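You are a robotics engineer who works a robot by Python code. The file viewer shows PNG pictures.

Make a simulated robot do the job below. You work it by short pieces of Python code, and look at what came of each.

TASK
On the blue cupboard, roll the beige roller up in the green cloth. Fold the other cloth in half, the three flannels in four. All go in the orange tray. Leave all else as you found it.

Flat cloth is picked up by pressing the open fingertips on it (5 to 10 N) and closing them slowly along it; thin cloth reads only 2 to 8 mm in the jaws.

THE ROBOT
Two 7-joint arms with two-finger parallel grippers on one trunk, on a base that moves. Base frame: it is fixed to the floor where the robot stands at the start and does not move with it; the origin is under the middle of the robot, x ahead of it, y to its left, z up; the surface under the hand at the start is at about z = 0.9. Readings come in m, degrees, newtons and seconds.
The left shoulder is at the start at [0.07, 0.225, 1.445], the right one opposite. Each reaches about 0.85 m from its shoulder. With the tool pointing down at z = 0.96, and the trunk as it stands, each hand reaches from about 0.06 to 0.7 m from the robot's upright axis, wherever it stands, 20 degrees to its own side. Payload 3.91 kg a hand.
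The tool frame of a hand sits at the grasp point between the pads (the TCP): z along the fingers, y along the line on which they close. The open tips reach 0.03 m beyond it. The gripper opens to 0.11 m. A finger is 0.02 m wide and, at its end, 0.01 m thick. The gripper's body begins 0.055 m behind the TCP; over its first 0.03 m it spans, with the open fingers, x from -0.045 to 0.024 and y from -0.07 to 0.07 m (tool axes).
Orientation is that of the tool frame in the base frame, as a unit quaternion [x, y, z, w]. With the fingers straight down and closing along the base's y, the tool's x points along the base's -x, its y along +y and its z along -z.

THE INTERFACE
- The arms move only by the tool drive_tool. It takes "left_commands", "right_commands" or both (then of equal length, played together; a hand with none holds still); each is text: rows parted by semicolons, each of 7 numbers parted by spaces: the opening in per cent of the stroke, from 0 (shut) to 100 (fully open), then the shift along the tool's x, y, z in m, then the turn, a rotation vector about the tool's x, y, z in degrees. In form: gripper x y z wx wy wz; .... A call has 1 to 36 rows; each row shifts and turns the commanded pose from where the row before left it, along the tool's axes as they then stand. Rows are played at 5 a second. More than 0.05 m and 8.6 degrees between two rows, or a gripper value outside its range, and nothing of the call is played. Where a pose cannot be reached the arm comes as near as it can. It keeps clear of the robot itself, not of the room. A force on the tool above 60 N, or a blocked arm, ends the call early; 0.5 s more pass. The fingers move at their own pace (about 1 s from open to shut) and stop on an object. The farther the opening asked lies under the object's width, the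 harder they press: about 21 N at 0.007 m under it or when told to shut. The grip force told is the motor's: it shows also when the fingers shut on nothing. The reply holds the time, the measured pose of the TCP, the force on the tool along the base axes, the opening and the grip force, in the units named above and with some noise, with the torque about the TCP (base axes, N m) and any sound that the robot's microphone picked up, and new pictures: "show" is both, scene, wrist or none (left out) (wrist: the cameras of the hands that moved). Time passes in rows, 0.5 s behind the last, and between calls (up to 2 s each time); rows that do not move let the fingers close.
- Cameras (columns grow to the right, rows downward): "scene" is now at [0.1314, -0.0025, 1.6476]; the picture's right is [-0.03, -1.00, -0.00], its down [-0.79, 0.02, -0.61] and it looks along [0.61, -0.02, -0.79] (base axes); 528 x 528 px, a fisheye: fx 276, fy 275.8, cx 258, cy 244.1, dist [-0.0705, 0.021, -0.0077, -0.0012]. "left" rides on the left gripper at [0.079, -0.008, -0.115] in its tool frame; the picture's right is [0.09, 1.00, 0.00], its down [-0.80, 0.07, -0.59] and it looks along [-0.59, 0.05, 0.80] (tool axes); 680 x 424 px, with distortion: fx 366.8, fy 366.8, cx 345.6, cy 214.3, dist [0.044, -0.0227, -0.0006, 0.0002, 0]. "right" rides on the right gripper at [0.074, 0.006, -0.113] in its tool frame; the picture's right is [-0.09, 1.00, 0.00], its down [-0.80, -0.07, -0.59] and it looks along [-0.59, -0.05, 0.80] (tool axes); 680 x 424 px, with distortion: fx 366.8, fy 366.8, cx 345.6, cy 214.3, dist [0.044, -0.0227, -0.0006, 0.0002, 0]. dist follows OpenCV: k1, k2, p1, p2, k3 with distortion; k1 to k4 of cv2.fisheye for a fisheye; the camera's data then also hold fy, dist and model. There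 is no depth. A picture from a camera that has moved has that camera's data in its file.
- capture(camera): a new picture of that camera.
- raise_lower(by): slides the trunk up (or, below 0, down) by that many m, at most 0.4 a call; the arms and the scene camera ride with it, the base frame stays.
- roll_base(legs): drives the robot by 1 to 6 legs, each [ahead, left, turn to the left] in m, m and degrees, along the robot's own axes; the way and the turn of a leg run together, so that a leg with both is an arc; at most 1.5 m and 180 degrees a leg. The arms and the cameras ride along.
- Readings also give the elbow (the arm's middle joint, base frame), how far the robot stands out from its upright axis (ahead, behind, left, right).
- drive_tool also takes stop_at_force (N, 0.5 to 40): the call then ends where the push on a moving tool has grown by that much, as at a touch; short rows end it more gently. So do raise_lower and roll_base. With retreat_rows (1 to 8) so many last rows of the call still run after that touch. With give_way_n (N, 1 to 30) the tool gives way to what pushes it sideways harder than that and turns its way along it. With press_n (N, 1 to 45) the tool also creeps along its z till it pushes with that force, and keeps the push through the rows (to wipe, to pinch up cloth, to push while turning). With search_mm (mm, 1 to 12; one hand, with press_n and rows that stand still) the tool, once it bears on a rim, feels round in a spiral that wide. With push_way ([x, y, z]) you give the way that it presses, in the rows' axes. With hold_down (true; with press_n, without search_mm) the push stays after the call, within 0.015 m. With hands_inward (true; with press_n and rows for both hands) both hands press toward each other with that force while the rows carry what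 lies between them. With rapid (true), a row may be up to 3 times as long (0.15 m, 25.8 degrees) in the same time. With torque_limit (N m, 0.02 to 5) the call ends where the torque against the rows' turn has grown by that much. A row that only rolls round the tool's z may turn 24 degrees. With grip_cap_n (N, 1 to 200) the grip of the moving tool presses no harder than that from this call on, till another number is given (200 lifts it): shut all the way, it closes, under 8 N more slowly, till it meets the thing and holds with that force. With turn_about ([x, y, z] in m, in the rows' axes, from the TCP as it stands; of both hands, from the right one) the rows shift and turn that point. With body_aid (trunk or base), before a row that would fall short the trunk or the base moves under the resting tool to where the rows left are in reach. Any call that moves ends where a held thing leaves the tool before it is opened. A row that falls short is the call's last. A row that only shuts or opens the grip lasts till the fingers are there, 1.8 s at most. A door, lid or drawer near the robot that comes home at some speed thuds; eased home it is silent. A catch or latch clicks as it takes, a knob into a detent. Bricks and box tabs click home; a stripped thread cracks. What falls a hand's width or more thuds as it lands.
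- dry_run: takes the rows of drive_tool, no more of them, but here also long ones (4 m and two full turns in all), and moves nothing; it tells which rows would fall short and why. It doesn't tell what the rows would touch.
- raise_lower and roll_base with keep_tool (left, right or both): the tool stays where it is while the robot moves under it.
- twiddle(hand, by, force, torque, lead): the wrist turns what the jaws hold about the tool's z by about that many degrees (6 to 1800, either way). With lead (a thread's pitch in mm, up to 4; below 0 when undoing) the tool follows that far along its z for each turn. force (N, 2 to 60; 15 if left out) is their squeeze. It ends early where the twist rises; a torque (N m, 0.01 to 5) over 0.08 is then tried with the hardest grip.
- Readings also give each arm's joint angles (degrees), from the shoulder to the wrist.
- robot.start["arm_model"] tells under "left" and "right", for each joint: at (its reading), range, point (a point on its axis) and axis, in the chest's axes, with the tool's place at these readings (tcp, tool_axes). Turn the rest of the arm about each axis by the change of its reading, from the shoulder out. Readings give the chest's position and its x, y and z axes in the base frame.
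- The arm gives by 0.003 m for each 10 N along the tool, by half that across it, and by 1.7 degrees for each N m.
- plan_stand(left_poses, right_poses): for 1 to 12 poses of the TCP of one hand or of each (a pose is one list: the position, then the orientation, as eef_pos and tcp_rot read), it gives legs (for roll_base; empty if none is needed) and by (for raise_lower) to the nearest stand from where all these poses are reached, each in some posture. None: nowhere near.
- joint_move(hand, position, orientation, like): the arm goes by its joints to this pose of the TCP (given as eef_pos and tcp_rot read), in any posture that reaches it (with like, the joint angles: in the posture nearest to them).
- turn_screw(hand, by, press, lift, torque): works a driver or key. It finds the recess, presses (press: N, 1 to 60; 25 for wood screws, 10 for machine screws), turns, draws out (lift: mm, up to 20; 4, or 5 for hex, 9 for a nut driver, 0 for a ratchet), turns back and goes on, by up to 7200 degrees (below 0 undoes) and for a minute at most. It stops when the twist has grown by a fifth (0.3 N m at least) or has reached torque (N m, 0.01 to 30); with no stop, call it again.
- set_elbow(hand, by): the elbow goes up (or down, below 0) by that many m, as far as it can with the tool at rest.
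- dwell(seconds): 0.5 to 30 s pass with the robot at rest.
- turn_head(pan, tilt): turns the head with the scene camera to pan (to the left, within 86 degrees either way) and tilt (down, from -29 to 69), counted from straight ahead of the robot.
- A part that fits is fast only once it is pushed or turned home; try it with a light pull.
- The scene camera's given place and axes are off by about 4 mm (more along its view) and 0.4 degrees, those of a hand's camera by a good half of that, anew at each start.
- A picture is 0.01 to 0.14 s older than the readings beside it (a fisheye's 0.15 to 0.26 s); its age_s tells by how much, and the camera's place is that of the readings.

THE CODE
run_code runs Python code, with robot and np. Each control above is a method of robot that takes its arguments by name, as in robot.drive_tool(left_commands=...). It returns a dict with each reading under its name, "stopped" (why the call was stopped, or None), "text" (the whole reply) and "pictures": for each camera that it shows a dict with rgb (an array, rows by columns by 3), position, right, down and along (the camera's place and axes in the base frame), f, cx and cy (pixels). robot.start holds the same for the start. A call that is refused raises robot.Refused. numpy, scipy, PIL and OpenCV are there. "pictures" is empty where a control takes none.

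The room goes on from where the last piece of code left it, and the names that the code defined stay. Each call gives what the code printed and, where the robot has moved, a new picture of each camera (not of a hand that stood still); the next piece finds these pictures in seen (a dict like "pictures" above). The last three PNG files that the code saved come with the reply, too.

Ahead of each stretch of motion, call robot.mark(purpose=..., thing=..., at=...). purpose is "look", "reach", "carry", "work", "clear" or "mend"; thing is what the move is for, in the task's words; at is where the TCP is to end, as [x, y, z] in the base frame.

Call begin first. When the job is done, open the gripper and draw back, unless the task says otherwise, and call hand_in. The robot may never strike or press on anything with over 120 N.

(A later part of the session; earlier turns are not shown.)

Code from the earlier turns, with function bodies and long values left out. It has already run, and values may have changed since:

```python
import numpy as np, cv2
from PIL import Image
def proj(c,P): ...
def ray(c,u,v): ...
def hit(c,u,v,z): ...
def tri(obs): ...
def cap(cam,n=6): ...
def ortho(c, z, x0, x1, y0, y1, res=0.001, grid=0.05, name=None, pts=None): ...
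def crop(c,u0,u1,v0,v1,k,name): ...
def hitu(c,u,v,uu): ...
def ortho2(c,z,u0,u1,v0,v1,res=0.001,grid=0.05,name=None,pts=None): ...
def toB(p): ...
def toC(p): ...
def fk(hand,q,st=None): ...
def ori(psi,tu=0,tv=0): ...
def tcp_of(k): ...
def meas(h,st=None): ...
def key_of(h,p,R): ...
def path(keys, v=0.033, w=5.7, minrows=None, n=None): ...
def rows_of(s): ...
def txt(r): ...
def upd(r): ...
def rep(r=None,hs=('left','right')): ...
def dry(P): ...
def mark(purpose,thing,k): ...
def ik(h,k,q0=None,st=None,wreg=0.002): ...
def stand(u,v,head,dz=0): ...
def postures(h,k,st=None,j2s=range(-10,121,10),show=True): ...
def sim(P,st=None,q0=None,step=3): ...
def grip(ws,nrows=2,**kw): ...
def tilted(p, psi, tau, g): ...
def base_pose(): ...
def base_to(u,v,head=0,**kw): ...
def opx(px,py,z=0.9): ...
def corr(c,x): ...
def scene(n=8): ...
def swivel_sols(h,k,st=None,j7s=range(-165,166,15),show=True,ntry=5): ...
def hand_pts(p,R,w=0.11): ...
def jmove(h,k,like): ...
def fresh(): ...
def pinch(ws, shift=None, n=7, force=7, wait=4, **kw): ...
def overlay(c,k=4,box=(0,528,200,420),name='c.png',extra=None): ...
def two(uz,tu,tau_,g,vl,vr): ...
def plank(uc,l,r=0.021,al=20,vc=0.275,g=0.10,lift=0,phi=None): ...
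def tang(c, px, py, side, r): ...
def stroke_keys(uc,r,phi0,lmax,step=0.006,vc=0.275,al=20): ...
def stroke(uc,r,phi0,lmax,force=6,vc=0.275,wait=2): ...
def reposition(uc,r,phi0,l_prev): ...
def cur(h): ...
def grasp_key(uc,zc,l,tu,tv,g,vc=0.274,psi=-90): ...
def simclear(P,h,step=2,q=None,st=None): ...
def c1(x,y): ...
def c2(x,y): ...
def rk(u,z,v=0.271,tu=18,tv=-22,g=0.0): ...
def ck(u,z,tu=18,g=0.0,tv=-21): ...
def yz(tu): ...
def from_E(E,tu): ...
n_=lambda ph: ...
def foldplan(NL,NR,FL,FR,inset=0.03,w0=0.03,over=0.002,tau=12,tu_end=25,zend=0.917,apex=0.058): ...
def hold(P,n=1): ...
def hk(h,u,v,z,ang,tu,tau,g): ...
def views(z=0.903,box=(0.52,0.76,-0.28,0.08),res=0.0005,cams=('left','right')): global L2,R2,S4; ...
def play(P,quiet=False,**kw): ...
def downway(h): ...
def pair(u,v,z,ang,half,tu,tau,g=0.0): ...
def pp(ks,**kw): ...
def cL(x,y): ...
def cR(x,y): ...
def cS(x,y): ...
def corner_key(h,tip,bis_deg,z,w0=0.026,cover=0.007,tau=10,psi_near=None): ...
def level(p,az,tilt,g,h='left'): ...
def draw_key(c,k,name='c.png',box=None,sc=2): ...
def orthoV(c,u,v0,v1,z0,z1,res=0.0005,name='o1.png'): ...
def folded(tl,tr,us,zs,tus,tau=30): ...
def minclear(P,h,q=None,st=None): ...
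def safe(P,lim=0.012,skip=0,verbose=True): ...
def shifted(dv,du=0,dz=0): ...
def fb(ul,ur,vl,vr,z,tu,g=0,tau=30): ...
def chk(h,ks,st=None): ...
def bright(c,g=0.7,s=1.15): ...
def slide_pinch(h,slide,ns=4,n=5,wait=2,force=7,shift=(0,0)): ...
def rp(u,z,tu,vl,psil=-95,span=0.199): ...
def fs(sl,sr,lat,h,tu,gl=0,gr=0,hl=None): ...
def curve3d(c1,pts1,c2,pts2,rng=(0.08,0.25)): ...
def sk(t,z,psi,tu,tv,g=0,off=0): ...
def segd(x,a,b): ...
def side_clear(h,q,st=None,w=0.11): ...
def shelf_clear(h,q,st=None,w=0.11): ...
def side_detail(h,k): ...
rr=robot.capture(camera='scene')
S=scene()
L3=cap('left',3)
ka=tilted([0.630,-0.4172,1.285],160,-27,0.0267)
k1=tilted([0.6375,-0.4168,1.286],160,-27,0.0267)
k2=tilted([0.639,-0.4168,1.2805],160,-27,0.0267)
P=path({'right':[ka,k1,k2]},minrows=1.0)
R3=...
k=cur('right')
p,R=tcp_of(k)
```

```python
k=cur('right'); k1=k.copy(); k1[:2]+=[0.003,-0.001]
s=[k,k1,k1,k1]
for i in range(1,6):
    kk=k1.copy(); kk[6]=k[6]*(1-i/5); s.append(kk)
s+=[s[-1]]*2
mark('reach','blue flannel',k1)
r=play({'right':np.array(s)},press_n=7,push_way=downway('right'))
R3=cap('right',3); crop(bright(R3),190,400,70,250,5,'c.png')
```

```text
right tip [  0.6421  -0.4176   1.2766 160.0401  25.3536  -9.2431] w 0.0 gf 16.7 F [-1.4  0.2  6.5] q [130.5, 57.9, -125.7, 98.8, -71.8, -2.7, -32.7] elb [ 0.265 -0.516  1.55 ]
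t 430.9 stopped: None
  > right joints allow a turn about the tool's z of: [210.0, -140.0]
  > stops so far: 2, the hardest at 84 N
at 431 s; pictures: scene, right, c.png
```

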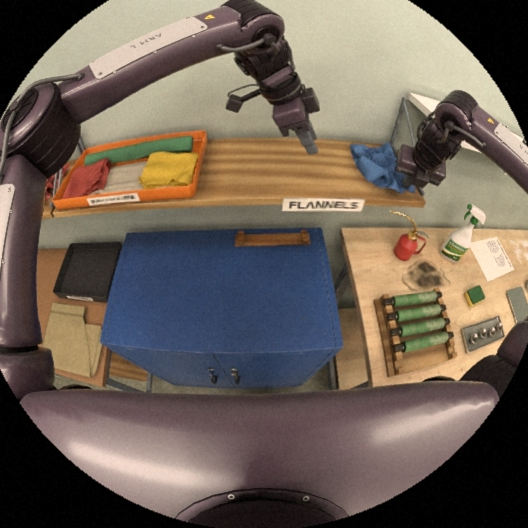

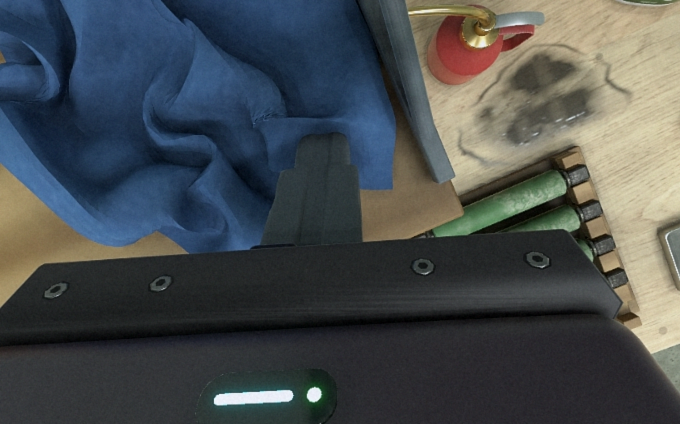

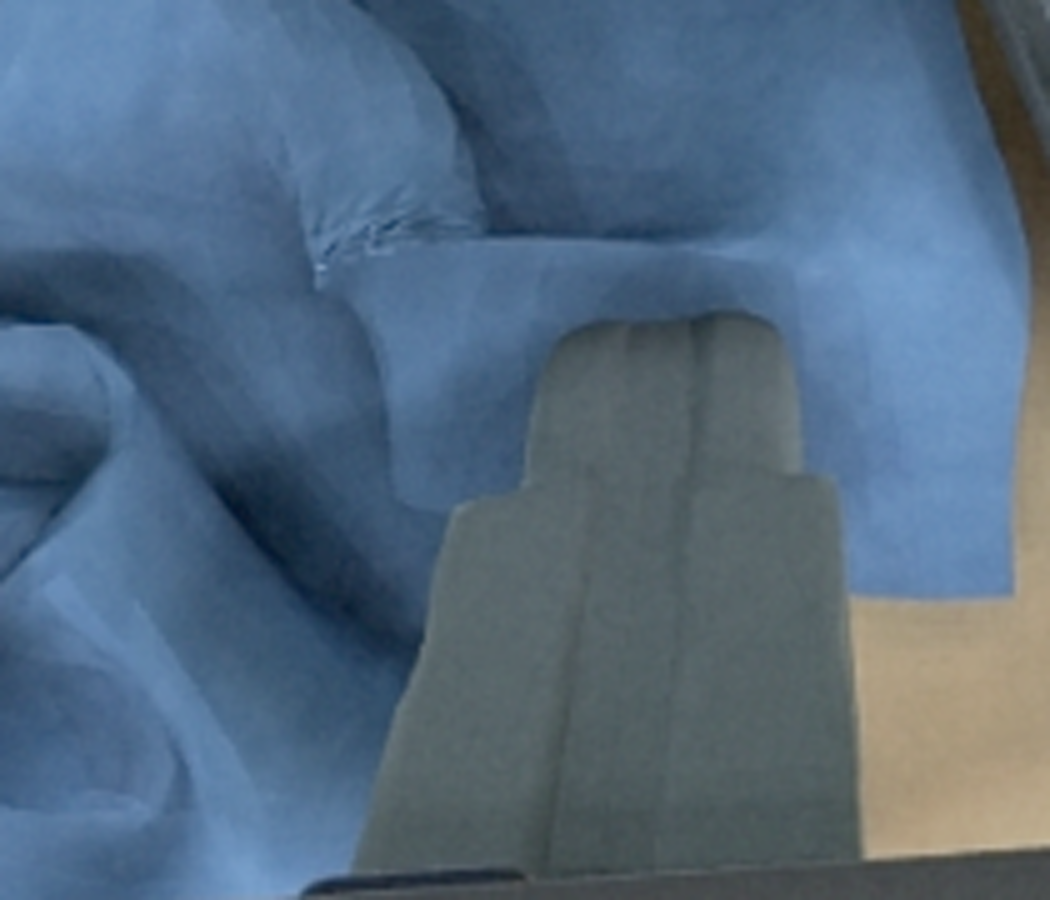

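```python
S=scene(16); crop(bright(S),340,430,130,205,12,'c.png')
L3=cap('left',8); crop(bright(L3,0.9,1.0),290,530,120,250,6,'d.png')
R3=cap('right',8); Image.fromarray(cv2.resize(bright(R3,0.6,1.25)['rgb'][:300,:480],None,fx=3,fy=3,interpolation=cv2.INTER_CUBIC)).save('r.png')
```

```text
at 431 s; pictures: c.png, d.png, r.png
```

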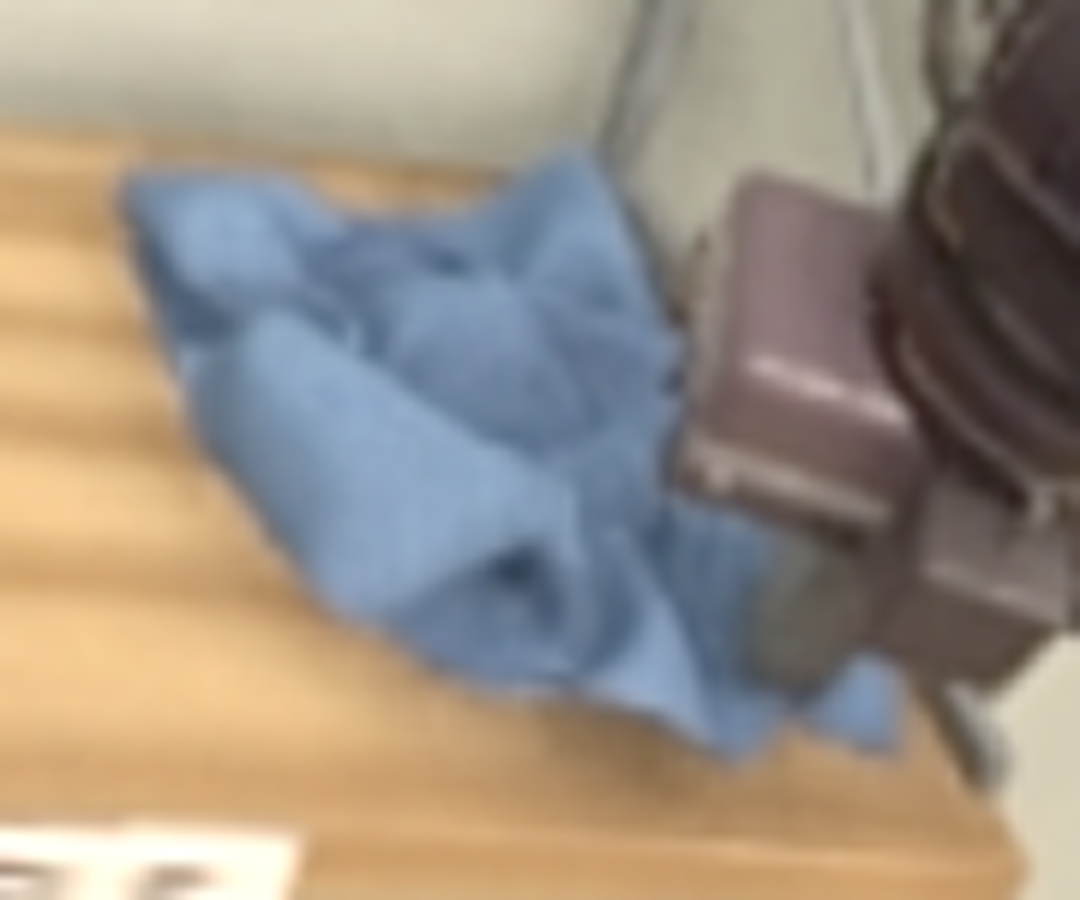

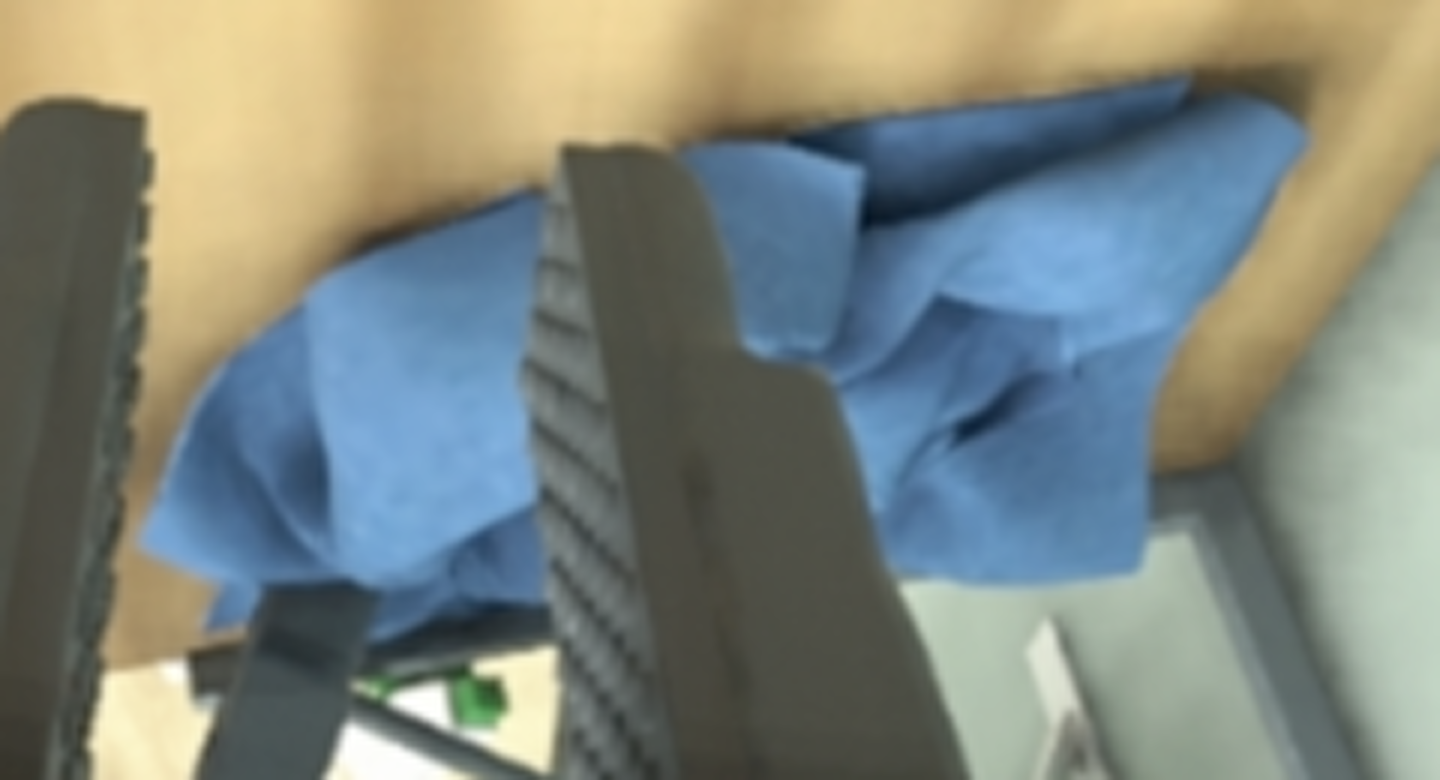

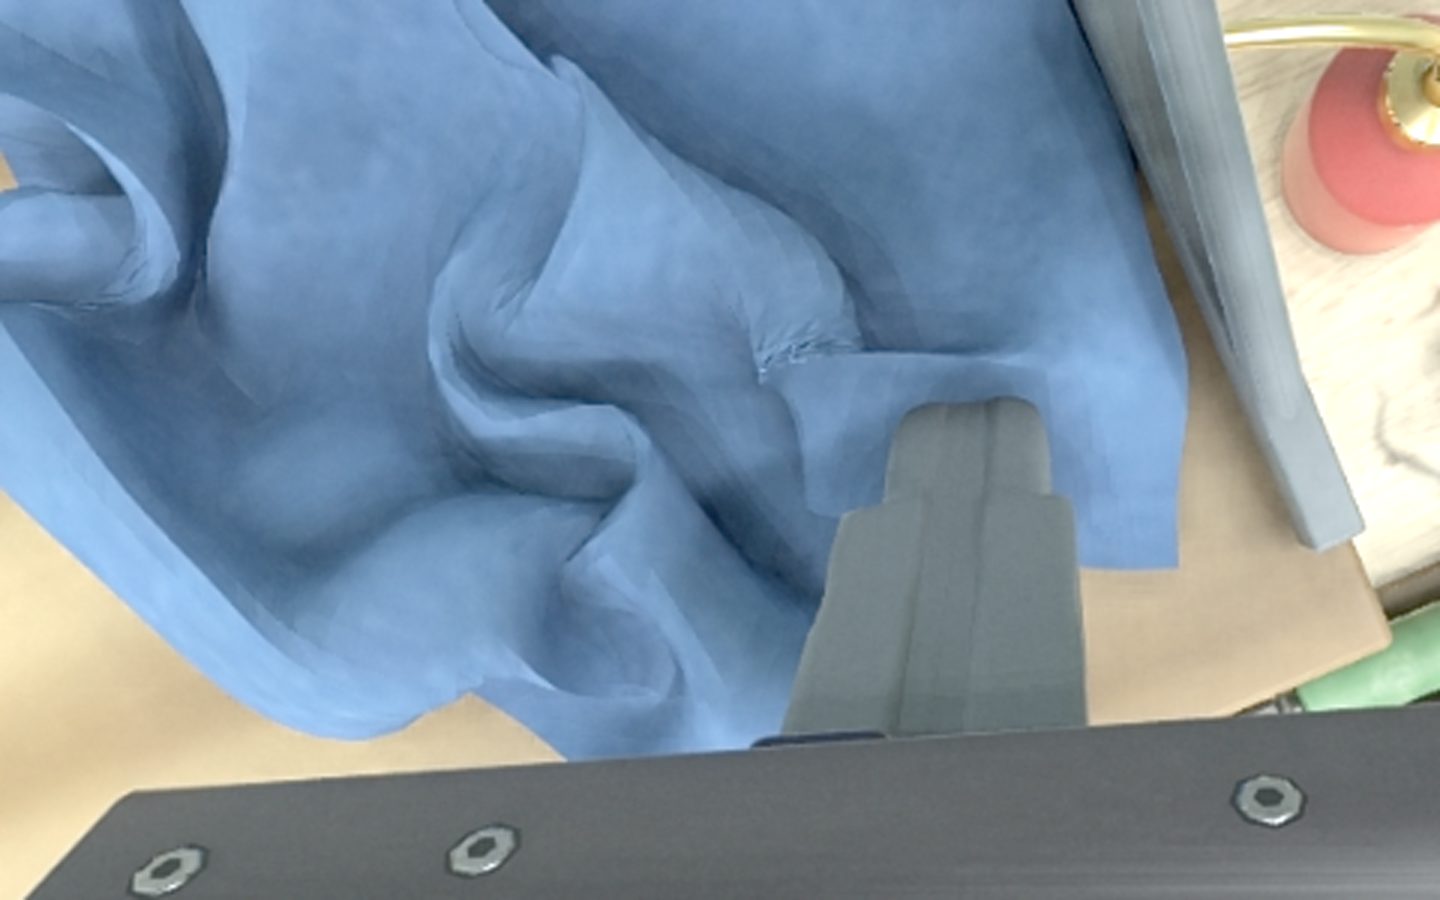

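```python
for px in[(392.7,189),(361,189.5),(395,122),(350,119),(290,118),(255,124),(268,170),(379,57)]:
    print(px,toC(hit(R3,*px,1.271)).round(4),toC(hit(R3,*px,1.283)).round(4))
print('cam',toC(R3['position']).round(3))
for px in[(433,182),(440,183),(454,177),(422,140),(380,60)]: print('bar',px,toC(hit(R3,*px,1.278)).round(4))
kk=tilted([0.642,-0.440,1.283],82,-35,0.036)
ks=[tilted([0.638,-0.412,1.297],145,-28,0.015),tilted([0.636,-0.412,1.305],120,-32,0.03),tilted([0.638,-0.425,1.303],95,-35,0.036),kk]
chk('right',ks)
for k in ks: side_detail('right',k)
```

```text
(392.7, 189) [ 0.6158 -0.4357  1.271 ] [ 0.6174 -0.4353  1.283 ]
(361, 189.5) [ 0.6215 -0.4229  1.271 ] [ 0.6226 -0.4233  1.283 ]
(395, 122) [ 0.6419 -0.448   1.271 ] [ 0.6415 -0.4466  1.283 ]
(350, 119) [ 0.6512 -0.431   1.271 ] [ 0.6501 -0.4309  1.283 ]
(290, 118) [ 0.6624 -0.4076  1.271 ] [ 0.6606 -0.4092  1.283 ]
(255, 124) [ 0.6665 -0.3926  1.271 ] [ 0.6644 -0.3953  1.283 ]
(268, 170) [ 0.6465 -0.3888  1.271 ] [ 0.6458 -0.3918  1.283 ]
(379, 57) [ 0.6687 -0.4523  1.271 ] [ 0.6664 -0.4506  1.283 ]
cam [ 0.637 -0.429  1.434]
bar (433, 182) [ 0.6125 -0.452   1.278 ]
bar (440, 183) [ 0.6109 -0.4544  1.278 ]
bar (454, 177) [ 0.6108 -0.4606  1.278 ]
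bar (422, 140) [ 0.6304 -0.4544  1.278 ]
bar (380, 60) [ 0.6662 -0.4512  1.278 ]
[  0.638  -0.412   1.297 145.     22.936 -16.06    0.015] [ 130.   51. -124.   96.  -79.   -3.  -15.] 0.0 clr 0.018 [[0.29, -0.49, 1.57], [0.53, -0.34, 1.56]]
[  0.636  -0.412   1.305 120.     16.    -27.713   0.03 ] [ 131.   36. -132.   89.  -84.    1.   13.] 0.0 clr 0.032 [[0.32, -0.43, 1.6], [0.56, -0.28, 1.55]]
[  0.638  -0.425   1.303  95.      3.05  -34.867   0.036] [ 129.   18. -147.   74.  -84.   19.   31.] 0.09 clr 0.029 [[0.36, -0.35, 1.62], [0.61, -0.24, 1.53]]
[  0.642  -0.44    1.283  82.     -4.871 -34.659   0.036] [ 124.   19. -147.   68.  -84.   20.   38.] 1.83 clr 0.007 [[0.37, -0.36, 1.59], [0.63, -0.26, 1.51]]
[  0.638  -0.412   1.297 145.     22.936 -16.06    0.015] {'body': (np.float64(0.034), np.float64(0.106)), 'cam': (np.float64(0.018), np.float64(0.131)), 'fing': (np.float64(0.085), np.float64(0.027)), 'wrist': np.float64(0.061)} 0.018
[  0.636  -0.412   1.305 120.     16.    -27.713   0.03 ] {'body': (np.float64(0.064), np.float64(0.116)), 'cam': (np.float64(0.032), np.float64(0.137)), 'fing': (np.float64(0.093), np.float64(0.043)), 'wrist': np.float64(0.093)} 0.032
[  0.638  -0.425   1.303  95.      3.05  -34.867   0.036] {'body': (np.float64(0.084), np.float64(0.083)), 'cam': (np.float64(0.039), np.float64(0.126)), 'fing': (np.float64(0.099), np.float64(0.029)), 'wrist': np.float64(0.099)} 0.029
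[  0.642  -0.44    1.283  82.     -4.871 -34.659   0.036] {'body': (np.float64(0.08), np.float64(0.047)), 'cam': (np.float64(0.018), np.float64(0.097)), 'fing': (np.float64(0.106), np.float64(0.016)), 'wrist': np.float64(0.08)} 0.014
at 431 s; pictures: none, as the robot has not moved
```

```python
def scan(psi,tau):
    a=np.radians(psi); sg=np.sign(tau); d=np.array([np.cos(a),np.sin(a)])*sg   # pointing direction
    c=np.array([0.646,-0.434])+d*0.01*np.cos(np.radians(tau))
    k=tilted([c[0],c[1],1.2705+0.01*np.sin(np.radians(abs(tau)))],psi,tau,0.036)
    q=None
    k0=cur('right')
    for t in np.linspace(0,1,8): q,e=ik('right',k0+(np.array(k)-k0)*t,q)
    print(psi,tau,np.round(k[:3],3),q.round(0),'e',round(e,2),'side',round(side_clear('right',q,None,0.036),3),'shelf',round(shelf_clear('right',q,None,0.036),3))
for psi in(80,90,100):
    for tau in(-22,-26,-30): scan(psi,tau)
for psi in(250,260):
    for tau in(12,18,24): scan(psi,tau)
print(robot.start['arm_model']['right'] if False else [j['range'] for j in robot.start['arm_model']['right']['joints']] if 'joints' in robot.start['arm_model']['right'] else robot.start['arm_model']['right'].keys())
```

```text
80 -22 [ 0.644 -0.443  1.274] [ 123.   21. -147.   59.  -84.   30.   32.] e 0.13 side 0.0 shelf 0.0
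80 -26 [ 0.644 -0.443  1.275] [ 123.   20. -147.   62.  -84.   27.   34.] e 0.63 side 0.0 shelf 0.0
80 -30 [ 0.644 -0.443  1.275] [ 123.   19. -147.   64.  -84.   24.   37.] e 1.2 side 0.002 shelf 0.002
90 -22 [ 0.646 -0.443  1.274] [ 124.   26. -141.   64.  -84.   23.   25.] e 0.0 side 0.0 shelf 0.0
90 -26 [ 0.646 -0.443  1.275] [ 124.   23. -143.   65.  -84.   21.   27.] e 0.0 side 0.0 shelf 0.0
90 -30 [ 0.646 -0.443  1.275] [ 124.   20. -145.   66.  -84.   20.   29.] e 0.0 side 0.01 shelf 0.007
100 -22 [ 0.648 -0.443  1.274] [ 124.   31. -136.   69.  -84.   15.   18.] e 0.0 side 0.0 shelf 0.0
100 -26 [ 0.648 -0.443  1.275] [ 124.   29. -137.   71.  -84.   13.   20.] e 0.0 side 0.0 shelf 0.0
100 -30 [ 0.648 -0.443  1.275] [ 125.   27. -139.   73.  -84.   11.   23.] e 0.0 side 0.004 shelf 0.004
250 12 [ 0.643 -0.443  1.273] [ 123.   24. -147.   56.  -83.   38. -143.] e 0.0 side 0.015 shelf 0.007
250 18 [ 0.643 -0.443  1.274] [ 122.   22. -147.   57.  -84.   34. -141.] e 0.62 side 0.015 shelf 0.005
250 24 [ 0.643 -0.443  1.275] [ 122.   21. -147.   60.  -84.   30. -138.] e 1.58 side 0.016 shelf 0.001
260 12 [ 0.644 -0.444  1.273] [ 125.   26. -147.   60.  -80.   36. -150.] e 0.0 side 0.015 shelf 0.007
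260 18 [ 0.644 -0.443  1.274] [ 123.   23. -147.   59.  -83.   33. -149.] e 0.0 side 0.018 shelf 0.007
260 24 [ 0.644 -0.443  1.275] [ 123.   20. -147.   60.  -84.   28. -147.] e 0.37 side 0.017 shelf 0.006
dict_keys(['at', 'range', 'point', 'axis', 'slides', 'tcp', 'tool_axes'])
at 431 s; pictures: none, as the robot has not moved
```

```python
k1=[0.640,-0.413,1.290,166,23,-12,0.006]
k2=[0.641,-0.408,1.302,210,12,-19,0.028]
k3=tilted([0.6465,-0.431,1.299],264,14,0.036)
P=path({'right':[k1,k2,k3]},w=7.5)
q=None
for k in P['right']:
    q,e=ik('right',k,q); print(np.round(k,3),q.round(0),round(e,2),round(side_clear('right',q,None,k[6]),3),round(shelf_clear('right',q,None,k[6]),3))
print(safe(P,lim=0.006))
```

```text
[  0.642  -0.418   1.273 160.04   25.354  -9.243   0.   ] [ 129.   57. -126.   98.  -71.   -3.  -33.] 0.0 0.013 0.005
[  0.64   -0.413   1.289 165.469  23.181 -11.835   0.006] [ 131.   53. -126.   96.  -75.   -1.  -37.] 0.0 0.015 0.015
[  0.64   -0.412   1.293 171.276  21.372 -13.405   0.01 ] [ 131.   50. -127.   94.  -77.    1.  -43.] 0.0 0.02 0.02
[  0.64   -0.411   1.296 177.258  19.726 -14.848   0.014] [ 131.   47. -127.   92.  -78.    2.  -48.] 0.0 0.024 0.024
[  0.64   -0.41    1.298 183.384  18.194 -16.145   0.017] [ 131.   45. -128.   90.  -79.    4.  -54.] 0.0 0.028 0.027
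[  0.64   -0.409   1.3   189.606  16.736 -17.25    0.021] [ 131.   43. -129.   89.  -80.    5.  -61.] 0.0 0.028 0.028
[  0.641  -0.408   1.301 195.876  15.311 -18.121   0.023] [ 131.   41. -130.   87.  -81.    7.  -67.] 0.0 0.023 0.023
[  0.641  -0.408   1.302 202.147  13.88  -18.714   0.026] [ 131.   39. -131.   85.  -81.    8.  -74.] 0.0 0.023 0.023
[  0.641  -0.408   1.302 208.37   12.403 -18.987   0.028] [ 131.   37. -132.   84.  -82.   10.  -81.] 0.0 0.023 0.023
[  0.641  -0.408   1.302 214.779  10.807 -18.908   0.029] [ 131.   35. -133.   81.  -82.   12.  -89.] 0.0 0.022 0.022
[  0.642  -0.41    1.302 221.898   9.031 -18.527   0.03 ] [ 130.   34. -134.   79.  -82.   15.  -98.] 0.0 0.02 0.02
[  0.642  -0.413   1.301 229.426   7.154 -17.921   0.032] [ 130.   32. -135.   76.  -83.   18. -107.] 0.0 0.019 0.019
[  0.643  -0.416   1.301 237.019   5.261 -17.168   0.033] [ 129.   31. -137.   73.  -83.   21. -117.] 0.0 0.018 0.018
[  0.644  -0.42    1.3   244.336   3.437 -16.347   0.034] [ 129.   29. -138.   69.  -83.   24. -127.] 0.0 0.017 0.017
[  0.645  -0.424   1.3   251.035   1.768 -15.534   0.034] [ 128.   27. -140.   66.  -84.   27. -136.] 0.0 0.017 0.017
[  0.646  -0.427   1.3   256.773   0.338 -14.807   0.035] [ 127.   26. -142.   63.  -84.   30. -144.] 0.0 0.016 0.016
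[  0.646  -0.43    1.299 261.209  -0.768 -14.244   0.036] [ 127.   25. -144.   61.  -84.   33. -151.] 0.0 0.016 0.016
[  0.646  -0.431   1.299 264.     -1.463 -13.923   0.036] [ 126.   24. -145.   59.  -84.   35. -154.] 0.0 0.016 0.016
right min clearance 0.005 at 0/35 ikerr 0.00 qend [ 126.   24. -145.   59.  -84.   35. -154.]
17 rows: every row is in reach
NOT SAFE - not played
False
at 431 s; pictures: scene
```

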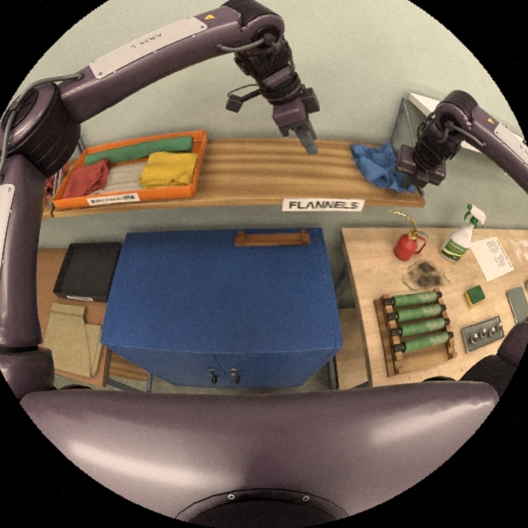

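```python
mark('mend','blue flannel',k3)
if safe(P,lim=0.012,skip=2):
    r=play(P)
    R3=cap('right',5)
    kk=tilted([0.6465,-0.436,1.2735],264,14,0.036)
    draw_key(bright(R3),kk,'c.png',box=(150,530,0,280),sc=3)
```

```text
right min clearance 0.015 at 2/35 ikerr 0.00 qend [ 126.   24. -145.   59.  -84.   35. -154.]
17 rows: every row is in reach
right tip [  0.6464  -0.4311   1.3003 264.1586  -1.5876 -13.9573] w 0.036 gf 0.1 F [-0.9  0.4  1.8] q [128.2, 24.5, -145.8, 62.1, -83.4, 34.9, -153.2] elb [ 0.354 -0.385  1.605]
t 435.7 stopped: None
  > right joints allow a turn about the tool's z of: [320.0, -10.0]
  > stops so far: 2, the hardest at 84 N
at 436 s; pictures: scene, right, c.png
```

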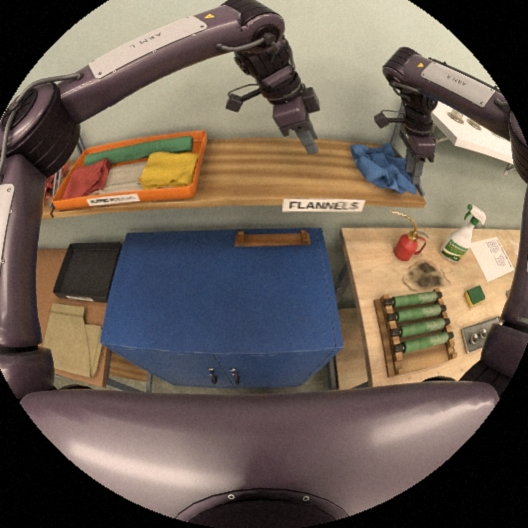

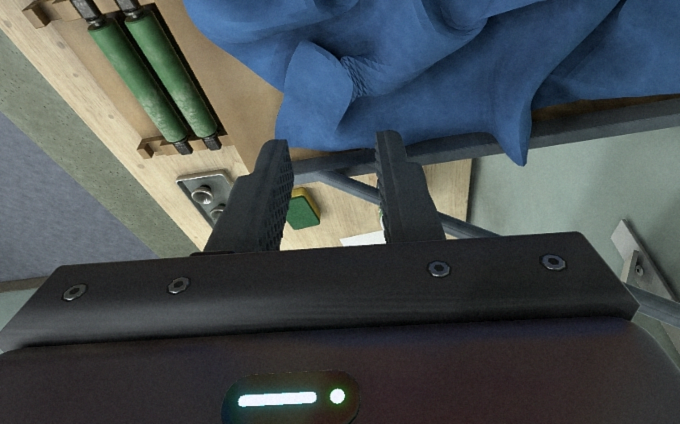

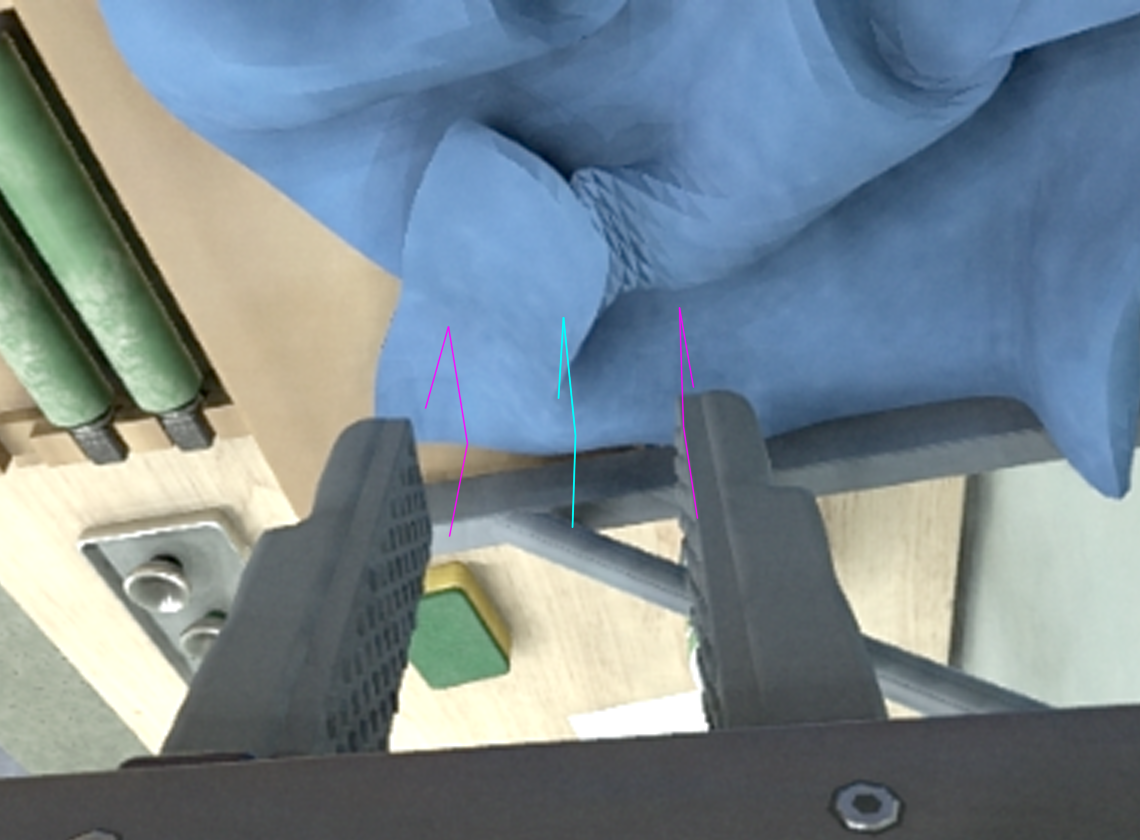

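```python
kk=tilted([0.6462,-0.4372,1.279],264,14,0.036)
P=path({'right':[kk]},minrows=2)
mark('reach','blue flannel',kk)
if safe(P,lim=0.003):
    r=play(P,quiet=True)
    r=pinch({'right':0},n=6,wait=2,force=7,push_way=downway('right'))
    R3=cap('right',3); crop(bright(R3),150,530,0,280,3,'c.png')
```

```text
right min clearance 0.014 at 4/5 ikerr 0.00 qend [ 126.   25. -146.   62.  -81.   34. -152.]
2 rows: every row is in reach
right tip [  0.6466  -0.4377   1.2742 263.7518  -1.426  -14.2314] w 0.0026 gf 21.0 F [-0.7 -0.1  6.6] q [126.0, 26.4, -145.2, 63.7, -80.7, 32.1, -150.6] elb [ 0.357 -0.393  1.594]
t 440.9 stopped: None
  > right joints allow a turn about the tool's z of: [320.0, -20.0]
  > stops so far: 2, the hardest at 84 N
at 441 s; pictures: scene, right, c.png
```

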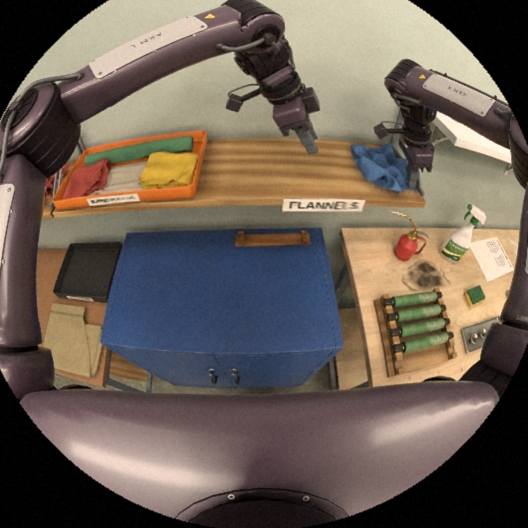

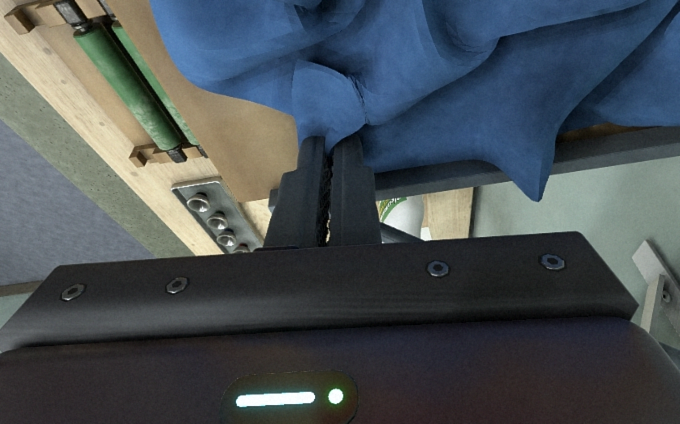

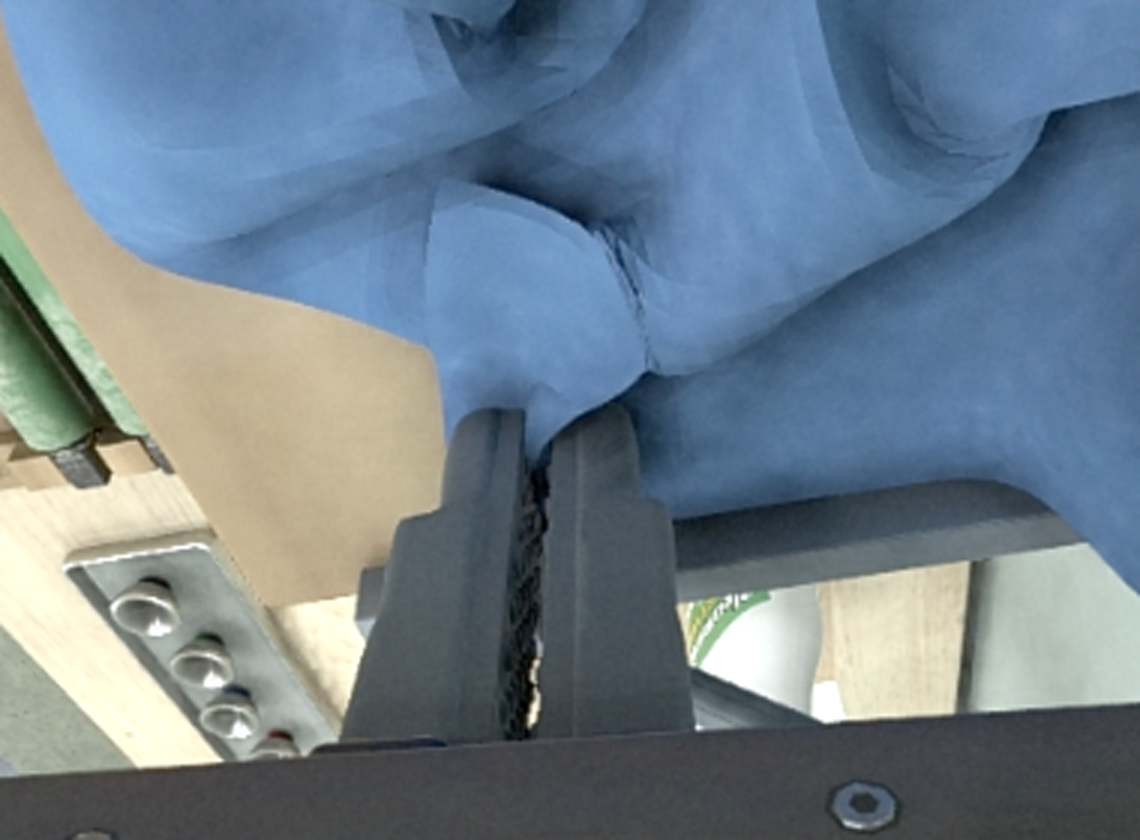

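```python
Rk=[[0.640,-0.425,1.305,262,2,-14,0],[0.60,-0.385,1.385,262,14,-10,0],[0.51,-0.29,1.41,265,28,-5,0],[0.43,-0.19,1.37,270,33,0,0],[0.41,-0.12,1.28,270,30,0,0]]
Lk=[[0.625,-0.14,1.375,-104,11,-29,0.03],[0.56,-0.05,1.385,-115,20,-33,0.035],[0.47,0.04,1.35,-132,26,-44,0.04],[0.42,0.085,1.25,-150,27,-58,0.045],level([0.41,0.085,1.15],-70,76,0.05)]
print(Lk[-1]); chk('right',Rk); chk('left',Lk)
```

```text
[0.41, 0.085, 1.15, -160, np.float64(25.99353089275083), np.float64(-71.41663917972903), 0.05]
[  0.64   -0.425   1.305 262.      2.    -14.      0.   ] [ 131.   28. -143.   69.  -81.   30. -146.] 0.0 clr 0.023 [[0.34, -0.4, 1.61], [0.61, -0.32, 1.57]]
[  0.6    -0.385   1.385 262.     14.    -10.      0.   ] [ 148.   40. -135.   91.  -83.   24. -135.] 0.0 clr 0.06 [[0.27, -0.45, 1.64], [0.51, -0.31, 1.65]]
[  0.51  -0.29   1.41 265.    28.    -5.     0.  ] [ 161.   52. -123.  125.  -82.   20. -110.] 0.0 clr 0.165 [[0.2, -0.5, 1.63], [0.35, -0.26, 1.65]]
[  0.43  -0.19   1.37 270.    33.     0.     0.  ] [146.  46. -96. 144. -84.  19. -82.] 0.41 clr 0.189 [[0.25, -0.48, 1.63], [0.26, -0.19, 1.6]]
[  0.41  -0.12   1.28 270.    30.     0.     0.  ] [128.  25. -94. 144. -84.   4. -61.] 0.15 clr 0.174 [[0.35, -0.38, 1.62], [0.26, -0.12, 1.53]]
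[   0.625   -0.14     1.375 -104.      11.     -29.       0.03 ] [116.  13. -95.  75. -64.  25.  59.] 0.0 clr 0.1 [[0.39, 0.23, 1.57], [0.54, -0.01, 1.62]]
[   0.56    -0.05     1.385 -115.      20.     -33.       0.035] [117.  41. -91. 110. -60.  15.  56.] 0.0 clr 0.115 [[0.34, 0.36, 1.56], [0.45, 0.1, 1.61]]
[   0.47    0.04    1.35 -132.     26.    -44.      0.04] [114.  80. -93. 141. -48.  12.  32.] 0.0 clr 0.145 [[0.19, 0.47, 1.48], [0.34, 0.23, 1.53]]
[   0.42     0.085    1.25  -150.      27.     -58.       0.045] [  97.  106. -113.  144.  -26.   18.  -21.] 0.0 clr 0.141 [[0.06, 0.47, 1.43], [0.29, 0.31, 1.39]]
[   0.41     0.085    1.15  -160.      25.994  -71.417    0.05 ] [  80.   90. -131.  126.    7.   31.  -44.] 0.0 clr 0.131 [[0.14, 0.48, 1.43], [0.29, 0.33, 1.24]]
at 441 s; pictures: none, as the robot has not moved
```

```python
Rk=[[0.640,-0.425,1.305,262,3,-13,0],[0.605,-0.385,1.38,263,16,-7,0],[0.53,-0.29,1.40,266,33,3,0],[0.475,-0.18,1.35,270,38,12,0],[0.455,-0.10,1.265,270,33,14,0]]
Lk=[[0.63,-0.14,1.375,-104,11,-29,0.03],[0.57,-0.03,1.385,-114,20,-33,0.035],[0.49,0.07,1.35,-130,26,-44,0.04],[0.45,0.125,1.25,-148,27,-58,0.045],level([0.44,0.125,1.14],-72,76,0.05)]
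chk('right',Rk); chk('left',Lk)
P=path({'right':Rk,'left':Lk},v=0.035,w=6.5)
print(safe(P,lim=0.012,skip=2))
```

```text
[  0.64   -0.425   1.305 262.      3.    -13.      0.   ] [ 131.   30. -142.   70.  -81.   29. -146.] 0.0 clr 0.021 [[0.34, -0.41, 1.61], [0.61, -0.33, 1.57]]
[  0.605  -0.385   1.38  263.     16.     -7.      0.   ] [ 148.   43. -135.   92.  -81.   23. -136.] 0.0 clr 0.054 [[0.26, -0.47, 1.63], [0.51, -0.33, 1.65]]
[  0.53  -0.29   1.4  266.    33.     3.     0.  ] [ 160.   61. -125.  126.  -76.   14. -113.] 0.0 clr 0.144 [[0.19, -0.53, 1.59], [0.36, -0.3, 1.64]]
[  0.475  -0.18    1.35  270.     38.     12.      0.   ] [118.  59. -80. 144. -84.  -1. -91.] 0.2 clr 0.141 [[0.28, -0.52, 1.53], [0.3, -0.24, 1.58]]
[  0.455  -0.1     1.265 270.     33.     14.      0.   ] [109.  39. -89. 142. -81. -16. -76.] 0.0 clr 0.128 [[0.36, -0.44, 1.53], [0.31, -0.16, 1.51]]
[   0.63    -0.14     1.375 -104.      11.     -29.       0.03 ] [116.  13. -95.  73. -64.  26.  58.] 0.0 clr 0.1 [[0.39, 0.23, 1.57], [0.55, -0.01, 1.62]]
[   0.57    -0.03     1.385 -114.      20.     -33.       0.035] [117.  44. -92. 109. -60.  16.  53.] 0.0 clr 0.112 [[0.33, 0.37, 1.55], [0.46, 0.12, 1.61]]
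[   0.49    0.07    1.35 -130.     26.    -44.      0.04] [114.  83. -94. 136. -48.  16.  27.] 0.0 clr 0.129 [[0.18, 0.47, 1.47], [0.36, 0.26, 1.53]]
[   0.45     0.125    1.25  -148.      27.     -58.       0.045] [ 100.  105. -112.  135.  -28.   25.  -20.] 0.0 clr 0.113 [[0.07, 0.47, 1.43], [0.32, 0.34, 1.39]]
[   0.44     0.125    1.14  -162.      23.485  -72.28     0.05 ] [  81.   88. -128.  116.    5.   40.  -40.] 0.0 clr 0.101 [[0.15, 0.48, 1.43], [0.32, 0.36, 1.24]]
right min clearance 0.020 at 2/33 ikerr 0.47 qend [106.  39. -87. 142. -83. -17. -76.]
left min clearance 0.094 at 29/33 ikerr 0.00 qend [  84.   88. -132.  116.    6.   40.  -40.]
16 rows: right hand would fall short: row 13 (row 13: joint 4, 5 at its end (1 is at the shoulder); short by 0.012 m and 1.0 degrees; another posture of the arm reaches the last pose; with body_aid the robot looks for a place from which the rows are in reach)
NOT SAFE - not played
False
at 441 s; pictures: scene
```

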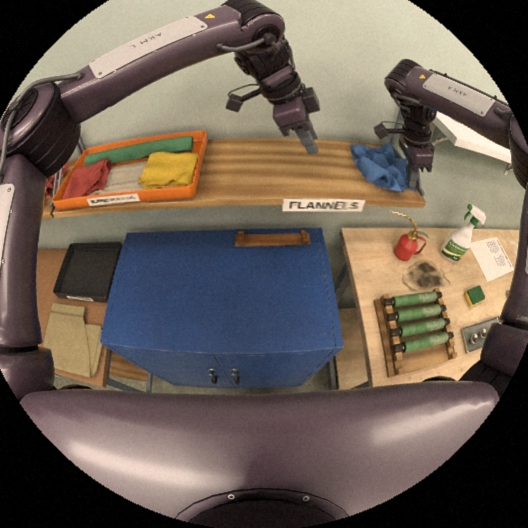

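```python
Rk=[[0.640,-0.425,1.305,262,3,-13,0],[0.605,-0.385,1.38,263,16,-7,0],[0.54,-0.28,1.395,266,30,3,0],[0.495,-0.16,1.34,270,33,10,0],[0.465,-0.075,1.26,270,28,12,0]]
Lk=[[0.63,-0.14,1.375,-104,11,-29,0.03],[0.57,-0.02,1.385,-114,20,-33,0.035],[0.49,0.09,1.35,-130,26,-44,0.04],[0.45,0.15,1.25,-148,27,-58,0.045],level([0.44,0.15,1.13],-74,76,0.05)]
P=path({'right':Rk,'left':Lk},v=0.033,w=6.5)
mark('carry','blue flannel',Rk[-1])
if safe(P,lim=0.012,skip=2):
    r=play(P)
    S=scene(); crop(bright(S),200,420,120,330,5,'c.png')
```

```text
right min clearance 0.020 at 2/37 ikerr 0.00 qend [ 137.   27. -116.  136.  -55.   -4.  -72.]
left min clearance 0.091 at 33/37 ikerr 0.00 qend [  86.   88. -134.  111.    5.   46.  -41.]
18 rows: every row is in reach
right tip [  0.4646  -0.0751   1.2627 270.1077  28.1226  12.2522] w 0.0026 gf 20.9 F [-1.8 -1.1  2. ] q [135.0, 28.6, -113.1, 136.8, -58.0, -3.9, -72.3] elb [ 0.324 -0.398  1.633]
left tip [   0.4405    0.1495    1.1306 -163.6105   21.0918  -73.0876] w 0.0496 gf 0.1 F [-2.1 -0.9 -1.7] q [85.4, 88.4, -132.5, 112.5, 4.0, 45.3, -41.5] elb [0.145 0.479 1.431]
t 446.2 stopped: None
  > left joints allow a turn about the tool's z of: [130.0, -210.0]
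  > right joints allow a turn about the tool's z of: [250.0, -100.0]
  > stops so far: 2, the hardest at 84 N
at 447 s; pictures: scene, right, left, c.png
```

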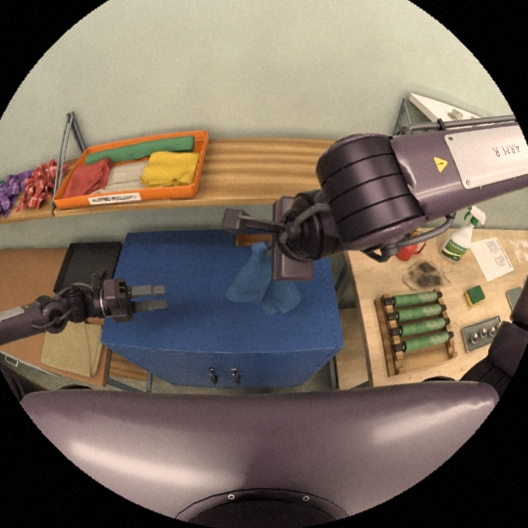

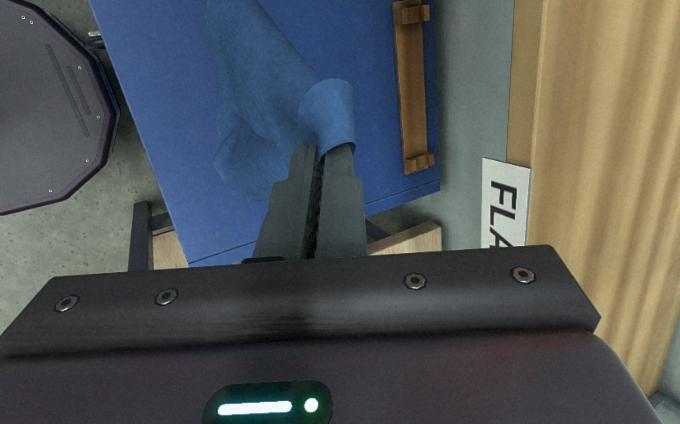

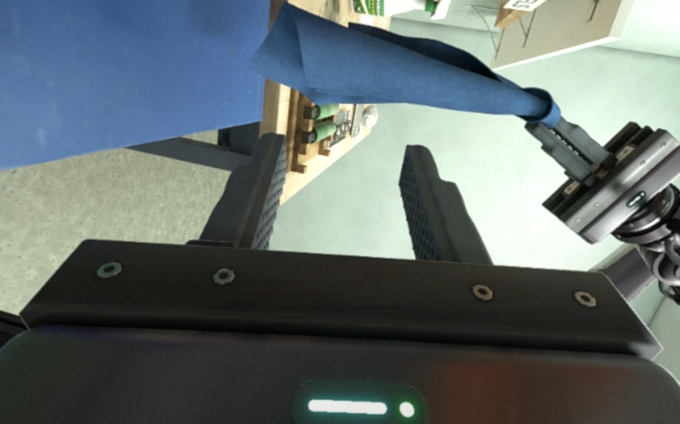

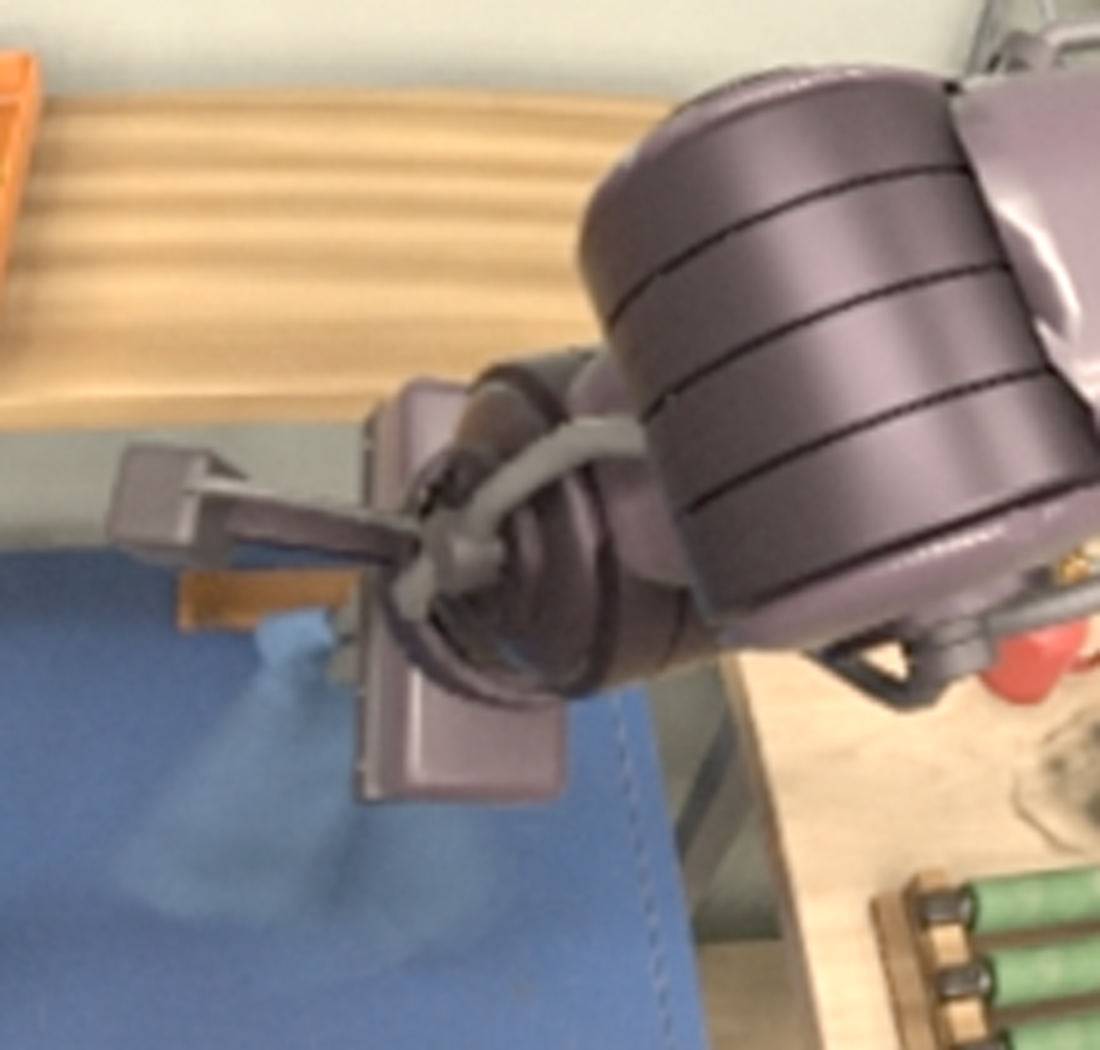

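```python
S=scene(10); im=crop(bright(S,0.7,1.4),215,315,230,330,10,'c.png')
L3=cap('left',6); R3=cap('right',6)
im=bright(L3,0.6,1.3)['rgb'][:200,220:600]; Image.fromarray(cv2.resize(np.rot90(im).copy(),None,fx=3.5,fy=3.5,interpolation=cv2.INTER_CUBIC)).save('l.png')
crop(bright(R3,0.7,1.4),170,400,0,240,5,'r.png')
```

```text
at 452 s; pictures: c.png, l.png, r.png
```

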